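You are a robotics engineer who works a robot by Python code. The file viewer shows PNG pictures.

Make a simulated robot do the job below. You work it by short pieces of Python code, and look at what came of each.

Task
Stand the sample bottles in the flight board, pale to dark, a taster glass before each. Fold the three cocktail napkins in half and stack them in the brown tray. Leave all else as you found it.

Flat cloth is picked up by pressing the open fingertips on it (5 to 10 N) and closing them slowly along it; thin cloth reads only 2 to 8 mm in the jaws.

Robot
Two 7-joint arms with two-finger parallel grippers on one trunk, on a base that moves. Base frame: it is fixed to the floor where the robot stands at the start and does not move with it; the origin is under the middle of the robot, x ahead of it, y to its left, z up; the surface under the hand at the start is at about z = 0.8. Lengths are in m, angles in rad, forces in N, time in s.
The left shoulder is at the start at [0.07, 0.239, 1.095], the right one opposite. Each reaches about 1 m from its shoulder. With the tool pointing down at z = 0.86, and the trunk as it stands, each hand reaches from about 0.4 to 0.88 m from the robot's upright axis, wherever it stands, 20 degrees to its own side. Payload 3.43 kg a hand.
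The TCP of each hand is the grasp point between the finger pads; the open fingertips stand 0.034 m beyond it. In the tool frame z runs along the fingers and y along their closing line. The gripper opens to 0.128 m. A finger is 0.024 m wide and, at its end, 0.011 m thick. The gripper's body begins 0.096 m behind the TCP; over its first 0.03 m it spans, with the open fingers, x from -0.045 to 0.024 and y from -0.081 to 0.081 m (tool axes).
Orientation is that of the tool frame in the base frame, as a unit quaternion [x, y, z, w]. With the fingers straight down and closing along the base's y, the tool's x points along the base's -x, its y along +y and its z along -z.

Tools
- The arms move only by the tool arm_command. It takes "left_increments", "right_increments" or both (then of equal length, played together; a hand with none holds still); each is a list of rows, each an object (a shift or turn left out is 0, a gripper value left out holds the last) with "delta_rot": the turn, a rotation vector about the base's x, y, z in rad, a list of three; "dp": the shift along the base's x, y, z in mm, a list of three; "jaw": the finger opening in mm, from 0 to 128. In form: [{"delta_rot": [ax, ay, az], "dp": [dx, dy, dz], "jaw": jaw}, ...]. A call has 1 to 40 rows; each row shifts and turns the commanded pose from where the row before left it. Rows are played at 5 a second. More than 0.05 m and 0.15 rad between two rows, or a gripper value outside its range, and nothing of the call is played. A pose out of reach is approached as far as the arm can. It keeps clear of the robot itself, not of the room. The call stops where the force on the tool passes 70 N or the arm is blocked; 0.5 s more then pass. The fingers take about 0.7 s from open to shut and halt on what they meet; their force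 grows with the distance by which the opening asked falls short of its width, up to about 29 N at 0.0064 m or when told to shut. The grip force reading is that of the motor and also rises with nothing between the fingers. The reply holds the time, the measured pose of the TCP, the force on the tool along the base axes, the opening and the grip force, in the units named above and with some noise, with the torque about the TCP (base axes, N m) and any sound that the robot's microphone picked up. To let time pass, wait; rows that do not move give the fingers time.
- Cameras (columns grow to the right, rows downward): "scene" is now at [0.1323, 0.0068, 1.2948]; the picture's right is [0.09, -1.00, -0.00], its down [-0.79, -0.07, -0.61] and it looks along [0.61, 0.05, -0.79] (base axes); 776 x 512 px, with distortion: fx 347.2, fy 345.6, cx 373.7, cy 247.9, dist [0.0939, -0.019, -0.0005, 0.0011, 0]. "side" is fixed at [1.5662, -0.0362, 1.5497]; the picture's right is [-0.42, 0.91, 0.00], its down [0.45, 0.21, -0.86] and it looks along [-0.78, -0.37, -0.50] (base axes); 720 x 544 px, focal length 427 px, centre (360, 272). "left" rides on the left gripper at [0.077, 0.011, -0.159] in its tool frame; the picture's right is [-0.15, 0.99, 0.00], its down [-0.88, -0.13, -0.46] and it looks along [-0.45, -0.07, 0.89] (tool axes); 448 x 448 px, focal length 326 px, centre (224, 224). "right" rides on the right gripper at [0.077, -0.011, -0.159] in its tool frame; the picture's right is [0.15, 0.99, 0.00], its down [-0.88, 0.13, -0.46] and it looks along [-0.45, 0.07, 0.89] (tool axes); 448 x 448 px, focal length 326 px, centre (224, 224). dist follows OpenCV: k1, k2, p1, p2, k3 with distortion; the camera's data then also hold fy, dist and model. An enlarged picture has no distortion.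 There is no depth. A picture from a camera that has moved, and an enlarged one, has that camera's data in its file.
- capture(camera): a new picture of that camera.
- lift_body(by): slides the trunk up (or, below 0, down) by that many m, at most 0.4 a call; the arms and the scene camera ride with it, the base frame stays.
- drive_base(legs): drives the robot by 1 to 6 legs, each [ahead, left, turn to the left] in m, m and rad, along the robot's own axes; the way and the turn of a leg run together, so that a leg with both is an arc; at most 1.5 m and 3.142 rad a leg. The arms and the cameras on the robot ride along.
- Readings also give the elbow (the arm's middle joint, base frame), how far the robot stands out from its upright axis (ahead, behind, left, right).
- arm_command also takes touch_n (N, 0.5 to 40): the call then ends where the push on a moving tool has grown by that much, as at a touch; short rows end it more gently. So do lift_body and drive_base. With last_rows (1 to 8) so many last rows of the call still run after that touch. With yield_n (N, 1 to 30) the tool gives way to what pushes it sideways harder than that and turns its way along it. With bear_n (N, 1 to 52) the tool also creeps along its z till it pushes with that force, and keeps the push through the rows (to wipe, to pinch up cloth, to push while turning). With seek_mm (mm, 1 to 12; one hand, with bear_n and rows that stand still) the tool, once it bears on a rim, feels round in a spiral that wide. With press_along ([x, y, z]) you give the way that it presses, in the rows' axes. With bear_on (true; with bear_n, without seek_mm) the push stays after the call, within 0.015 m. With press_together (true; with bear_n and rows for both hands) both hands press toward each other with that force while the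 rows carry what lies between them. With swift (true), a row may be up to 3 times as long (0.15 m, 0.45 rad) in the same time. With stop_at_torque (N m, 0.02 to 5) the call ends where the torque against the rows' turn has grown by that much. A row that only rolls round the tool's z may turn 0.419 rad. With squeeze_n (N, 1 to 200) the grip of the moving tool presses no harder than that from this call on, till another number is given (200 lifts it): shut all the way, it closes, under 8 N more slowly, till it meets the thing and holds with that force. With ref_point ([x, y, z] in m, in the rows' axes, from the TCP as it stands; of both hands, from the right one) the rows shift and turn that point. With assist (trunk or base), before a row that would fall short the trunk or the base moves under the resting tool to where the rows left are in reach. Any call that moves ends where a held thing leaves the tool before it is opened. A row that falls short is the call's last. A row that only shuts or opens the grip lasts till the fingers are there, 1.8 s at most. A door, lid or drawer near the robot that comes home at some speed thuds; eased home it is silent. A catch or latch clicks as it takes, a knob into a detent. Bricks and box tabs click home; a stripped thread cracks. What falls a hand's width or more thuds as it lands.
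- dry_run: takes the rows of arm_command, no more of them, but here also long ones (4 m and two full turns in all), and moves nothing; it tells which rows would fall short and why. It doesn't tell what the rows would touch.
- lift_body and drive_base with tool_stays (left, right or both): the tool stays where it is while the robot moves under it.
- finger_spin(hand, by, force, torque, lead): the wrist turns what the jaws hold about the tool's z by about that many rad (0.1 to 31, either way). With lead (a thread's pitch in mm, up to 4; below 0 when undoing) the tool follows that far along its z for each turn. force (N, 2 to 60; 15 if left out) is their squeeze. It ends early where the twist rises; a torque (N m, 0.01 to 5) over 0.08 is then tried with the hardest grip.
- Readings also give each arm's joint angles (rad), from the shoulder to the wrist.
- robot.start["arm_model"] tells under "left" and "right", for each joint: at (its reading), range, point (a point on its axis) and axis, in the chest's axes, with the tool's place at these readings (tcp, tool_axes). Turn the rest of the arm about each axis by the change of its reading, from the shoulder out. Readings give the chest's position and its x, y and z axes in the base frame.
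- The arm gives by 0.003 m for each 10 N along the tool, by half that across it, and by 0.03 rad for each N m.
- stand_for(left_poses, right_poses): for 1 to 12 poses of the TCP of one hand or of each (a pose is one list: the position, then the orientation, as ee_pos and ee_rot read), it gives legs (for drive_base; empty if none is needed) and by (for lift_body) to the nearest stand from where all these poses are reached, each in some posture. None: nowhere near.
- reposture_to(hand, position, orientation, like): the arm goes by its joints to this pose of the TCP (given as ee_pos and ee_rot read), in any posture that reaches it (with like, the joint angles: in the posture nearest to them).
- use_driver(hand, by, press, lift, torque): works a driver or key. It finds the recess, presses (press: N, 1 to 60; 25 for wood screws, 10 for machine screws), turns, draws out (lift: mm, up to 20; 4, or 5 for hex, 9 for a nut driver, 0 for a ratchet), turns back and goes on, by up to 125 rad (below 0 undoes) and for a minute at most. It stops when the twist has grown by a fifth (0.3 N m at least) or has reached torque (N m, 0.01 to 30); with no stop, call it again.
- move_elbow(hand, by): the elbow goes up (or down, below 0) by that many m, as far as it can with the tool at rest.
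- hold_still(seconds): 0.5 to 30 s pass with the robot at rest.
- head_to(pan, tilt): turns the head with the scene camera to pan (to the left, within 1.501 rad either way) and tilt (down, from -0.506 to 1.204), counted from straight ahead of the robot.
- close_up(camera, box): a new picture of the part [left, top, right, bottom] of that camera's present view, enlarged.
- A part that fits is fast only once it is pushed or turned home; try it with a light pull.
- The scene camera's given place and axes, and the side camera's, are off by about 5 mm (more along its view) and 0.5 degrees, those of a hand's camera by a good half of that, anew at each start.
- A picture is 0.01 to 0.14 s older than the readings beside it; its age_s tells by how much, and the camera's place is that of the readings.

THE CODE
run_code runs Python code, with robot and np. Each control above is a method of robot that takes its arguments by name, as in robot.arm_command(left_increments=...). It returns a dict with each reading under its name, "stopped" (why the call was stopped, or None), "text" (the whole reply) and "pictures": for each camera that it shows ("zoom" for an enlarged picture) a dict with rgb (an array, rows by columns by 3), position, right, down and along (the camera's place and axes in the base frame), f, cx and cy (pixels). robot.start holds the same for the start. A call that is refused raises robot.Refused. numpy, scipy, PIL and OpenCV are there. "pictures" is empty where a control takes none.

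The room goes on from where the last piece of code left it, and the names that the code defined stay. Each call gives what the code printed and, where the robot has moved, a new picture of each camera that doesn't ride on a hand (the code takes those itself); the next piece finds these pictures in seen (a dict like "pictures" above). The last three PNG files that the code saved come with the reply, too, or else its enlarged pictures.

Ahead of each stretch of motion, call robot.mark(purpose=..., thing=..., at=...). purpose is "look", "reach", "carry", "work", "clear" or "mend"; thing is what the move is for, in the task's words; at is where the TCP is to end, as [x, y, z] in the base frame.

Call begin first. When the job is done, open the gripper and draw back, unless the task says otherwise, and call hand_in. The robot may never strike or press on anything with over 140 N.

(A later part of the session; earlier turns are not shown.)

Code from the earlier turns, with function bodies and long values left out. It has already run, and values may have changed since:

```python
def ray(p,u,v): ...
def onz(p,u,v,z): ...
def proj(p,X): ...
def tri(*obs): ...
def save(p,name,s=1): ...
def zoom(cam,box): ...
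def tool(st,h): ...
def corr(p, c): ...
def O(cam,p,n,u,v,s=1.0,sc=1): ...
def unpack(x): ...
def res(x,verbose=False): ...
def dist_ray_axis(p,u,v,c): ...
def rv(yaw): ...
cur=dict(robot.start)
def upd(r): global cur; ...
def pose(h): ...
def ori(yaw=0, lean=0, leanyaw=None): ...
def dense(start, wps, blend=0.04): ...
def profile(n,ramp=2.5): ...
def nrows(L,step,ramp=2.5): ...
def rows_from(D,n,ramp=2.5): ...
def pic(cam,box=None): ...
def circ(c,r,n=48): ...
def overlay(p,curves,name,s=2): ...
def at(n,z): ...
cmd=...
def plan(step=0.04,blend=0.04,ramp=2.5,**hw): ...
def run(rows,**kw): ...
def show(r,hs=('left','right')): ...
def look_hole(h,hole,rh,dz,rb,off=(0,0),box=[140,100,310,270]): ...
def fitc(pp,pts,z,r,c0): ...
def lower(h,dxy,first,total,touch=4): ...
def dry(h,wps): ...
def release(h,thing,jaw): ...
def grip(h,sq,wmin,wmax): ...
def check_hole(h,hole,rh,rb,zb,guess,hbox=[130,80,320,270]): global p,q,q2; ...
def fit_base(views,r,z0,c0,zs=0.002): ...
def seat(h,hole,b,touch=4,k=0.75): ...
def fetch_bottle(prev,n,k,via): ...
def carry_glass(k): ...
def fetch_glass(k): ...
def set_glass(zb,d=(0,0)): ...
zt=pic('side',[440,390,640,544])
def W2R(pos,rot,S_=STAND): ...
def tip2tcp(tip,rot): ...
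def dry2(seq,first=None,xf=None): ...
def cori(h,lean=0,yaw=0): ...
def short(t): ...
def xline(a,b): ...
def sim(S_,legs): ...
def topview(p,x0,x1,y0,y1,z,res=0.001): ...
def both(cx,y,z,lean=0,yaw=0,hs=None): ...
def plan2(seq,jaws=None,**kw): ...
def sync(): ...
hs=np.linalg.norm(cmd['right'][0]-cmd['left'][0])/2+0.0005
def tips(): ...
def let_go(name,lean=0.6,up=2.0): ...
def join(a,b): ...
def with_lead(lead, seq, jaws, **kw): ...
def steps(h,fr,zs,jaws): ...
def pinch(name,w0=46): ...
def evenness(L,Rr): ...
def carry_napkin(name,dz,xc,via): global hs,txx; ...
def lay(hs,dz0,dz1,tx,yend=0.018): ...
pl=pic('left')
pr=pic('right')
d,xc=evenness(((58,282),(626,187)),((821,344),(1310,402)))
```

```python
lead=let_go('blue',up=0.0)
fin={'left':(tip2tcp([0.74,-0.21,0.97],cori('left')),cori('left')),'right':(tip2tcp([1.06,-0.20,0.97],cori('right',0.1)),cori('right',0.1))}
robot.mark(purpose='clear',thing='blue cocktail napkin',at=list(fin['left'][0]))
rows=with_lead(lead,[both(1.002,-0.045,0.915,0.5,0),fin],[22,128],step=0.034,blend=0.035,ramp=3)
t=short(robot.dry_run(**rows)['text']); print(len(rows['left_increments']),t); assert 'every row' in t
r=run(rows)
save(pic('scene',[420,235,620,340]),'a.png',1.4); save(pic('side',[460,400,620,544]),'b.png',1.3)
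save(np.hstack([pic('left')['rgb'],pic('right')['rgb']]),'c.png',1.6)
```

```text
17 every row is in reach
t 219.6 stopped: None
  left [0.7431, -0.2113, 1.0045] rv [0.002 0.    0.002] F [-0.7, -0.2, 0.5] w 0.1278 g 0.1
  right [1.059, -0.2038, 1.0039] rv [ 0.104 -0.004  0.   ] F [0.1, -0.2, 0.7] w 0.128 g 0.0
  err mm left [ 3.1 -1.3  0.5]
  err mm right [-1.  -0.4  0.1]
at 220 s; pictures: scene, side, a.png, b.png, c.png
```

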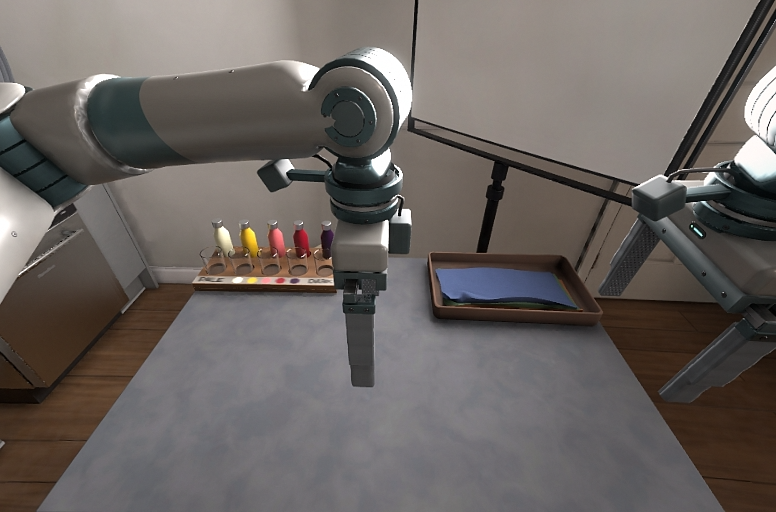

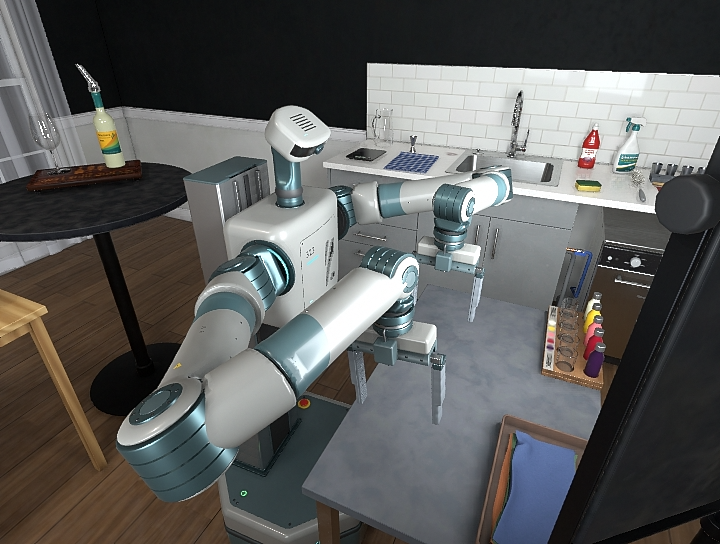

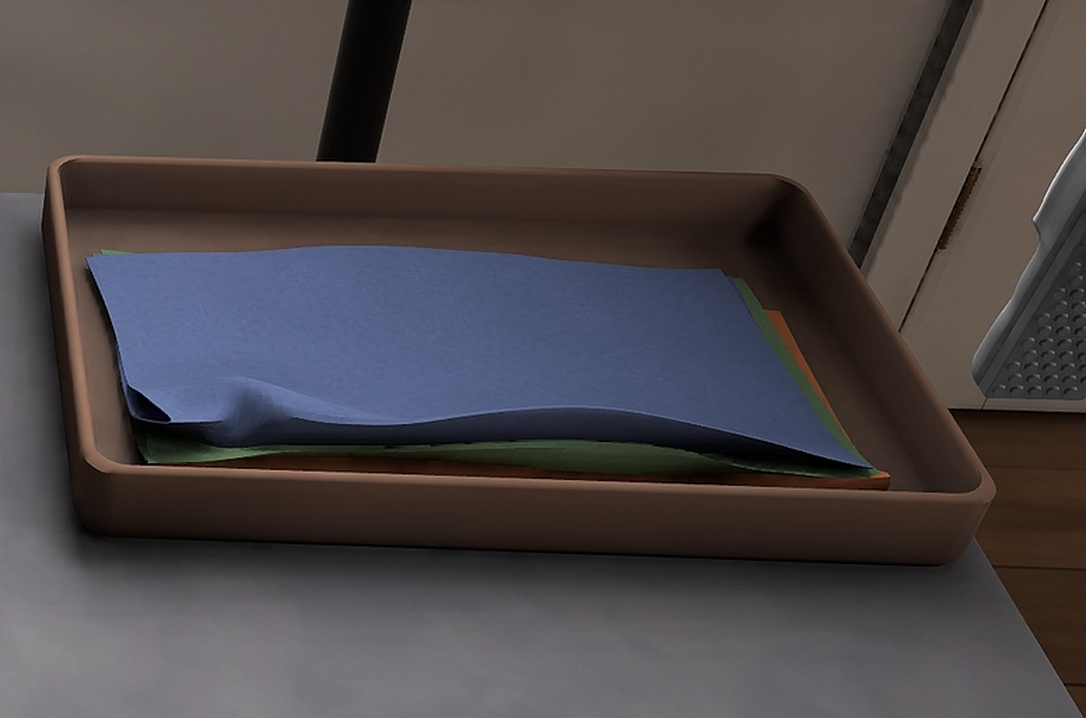

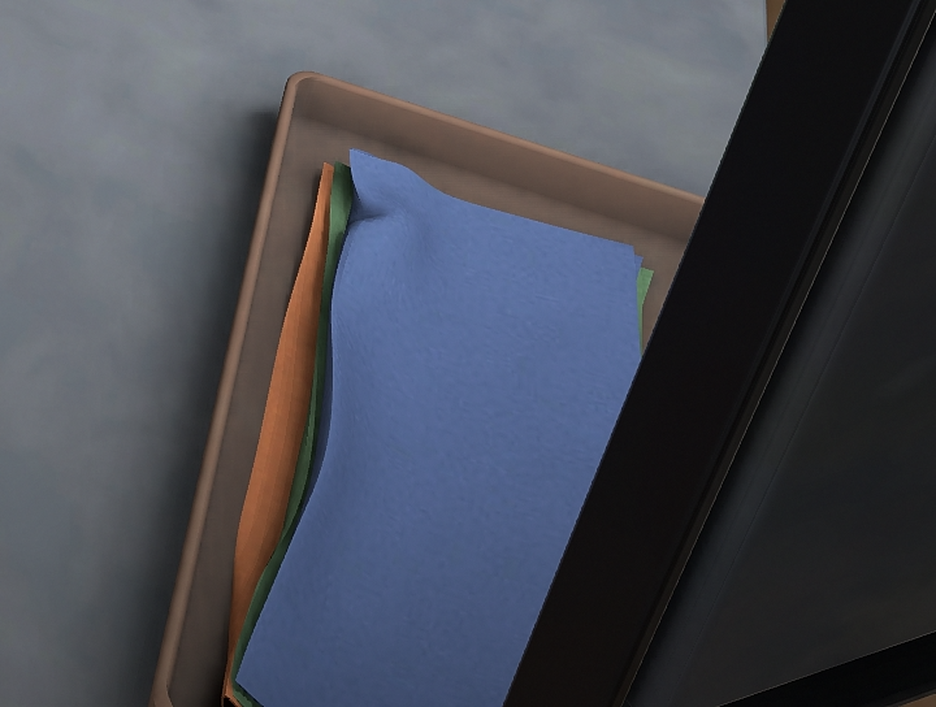

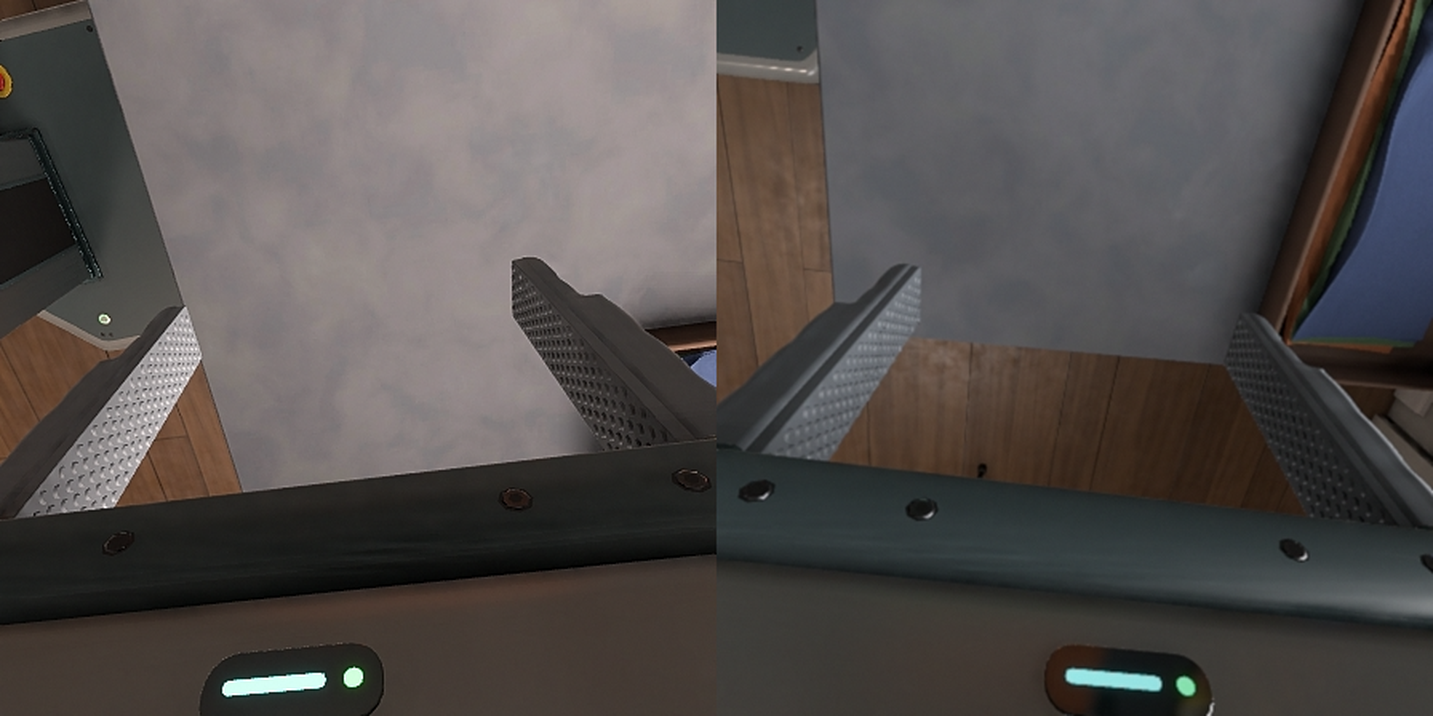

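```python
A=pic('scene',[420,235,620,340]); Bs=pic('side',[460,400,620,544])
print('pucker',tri((A,240/1.4,378/1.4),(Bs,388/1.3,214/1.3)))
print('blue fold left',tri((A,170/1.4,421/1.4),(Bs,350/1.3,150/1.3)),'right',tri((A,872/1.4,466/1.4),(Bs,237/1.3,682/1.3)))
print('blue left corners',tri((A,86/1.4,257/1.4),(Bs,633/1.3,246/1.3)),tri((A,93/1.4,254/1.4),(Bs,643/1.3,257/1.3)))
print('tray corner',onz(Bs,293/1.3,76/1.3,0.833),'was',onz(zt,308/1.3,117/1.3,0.833))
Fs=pic('scene',[185,205,355,305]); Fd=pic('side',[530,280,630,400])
cv=[circ(at(f'hb{i}',0.908),0.010) for i in range(5)]+[circ(at(f'hg{i}',0.8656),0.0212) for i in range(5)]
overlay(Fs,cv,'a.png',1); overlay(Fd,cv,'b.png',1)
print(cur['text'])
```

```text
pucker (array([0.9143, 0.0208, 0.8314]), [0.0025, 0.0025])
blue fold left (array([0.887 , 0.0018, 0.8292]), [0.0012, 0.0012]) right (array([ 1.1232, -0.0037,  0.8236]), [0.0013, 0.0013])
blue left corners (array([0.87  , 0.115 , 0.8095]), [0.001, 0.001]) (array([0.8731, 0.1189, 0.8082]), [0.0007, 0.0007])
tray corner [ 0.8615 -0.0268  0.833 ] was [ 0.8608 -0.0253  0.833 ]
t: 219.6
left_ee_pos: [0.7431, -0.2113, 1.0045]
left_ee_rot: [-0.001, 1.0, 0.001, 0.0]
left_force: [-0.7, -0.2, 0.5]
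left_moment: [-0.02, 0.0, 0.01]
left_gripper_width: 0.1278
left_grip_force: 0.1
left_joint angles: [1.77, 0.293, -1.353, 2.054, 1.866, -1.721, 0.182]
left_elbow: [0.408, -0.1895, 1.1828]
right_ee_pos: [1.059, -0.2038, 1.0039]
right_ee_rot: [0.0, 0.999, 0.052, 0.002]
right_force: [0.1, -0.2, 0.7]
right_moment: [0.0, 0.02, -0.01]
right_gripper_width: 0.128
right_grip_force: 0.0
right_joint angles: [1.923, 1.136, -1.485, 2.339, -1.285, 1.73, -0.291]
right_elbow: [1.3665, -0.3488, 1.1662]
left joints allow a turn about the tool's z of: [3.142, -3.665]
right joints allow a turn about the tool's z of: [3.316, -2.618]
trunk travel left (down, up): [-0.573, 0.367]
robot x, y, heading: [0.7665, -0.6493, 1.624]
stands out: [0.557, 0.299, 0.401, 0.685]
chest position: [0.7693, -0.6443, 1.093]
chest axes: [[-0.0546, 0.9985, -0.0036], [-0.9985, -0.0546, 0.0014], [0.0012, 0.0037, 1.0]]
head pan, tilt: [0.002, 0.62]
at 220 s; pictures: a.png, b.png
```

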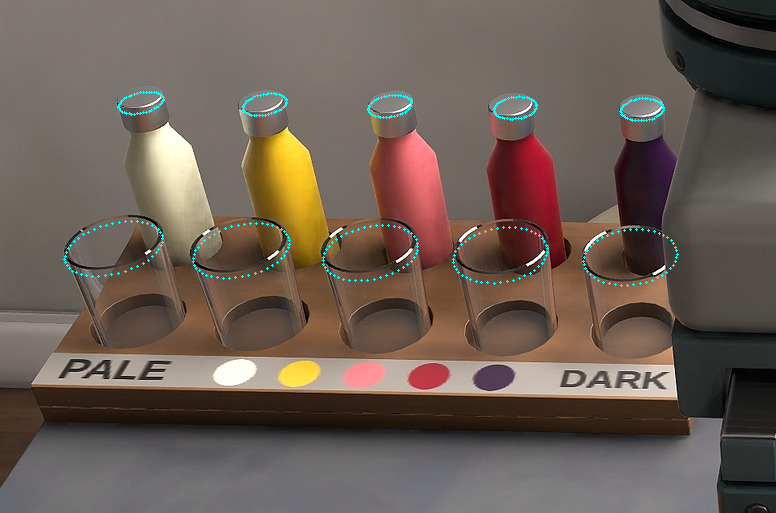

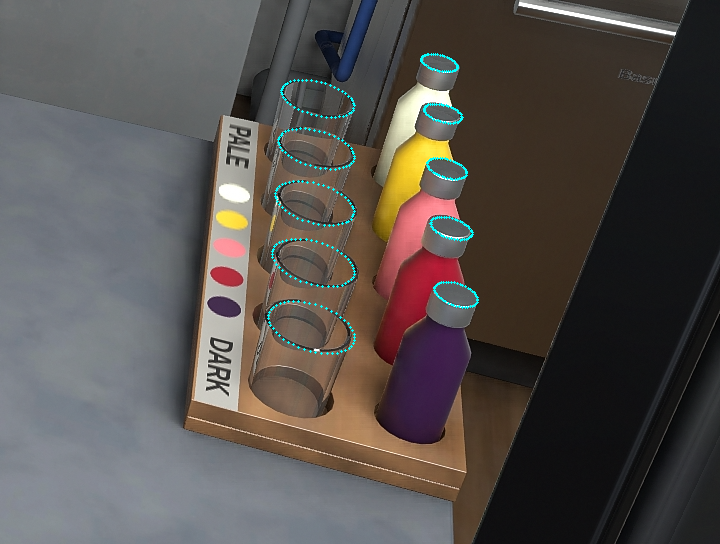

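Request:
hand_in()

```text
Handed in.
```

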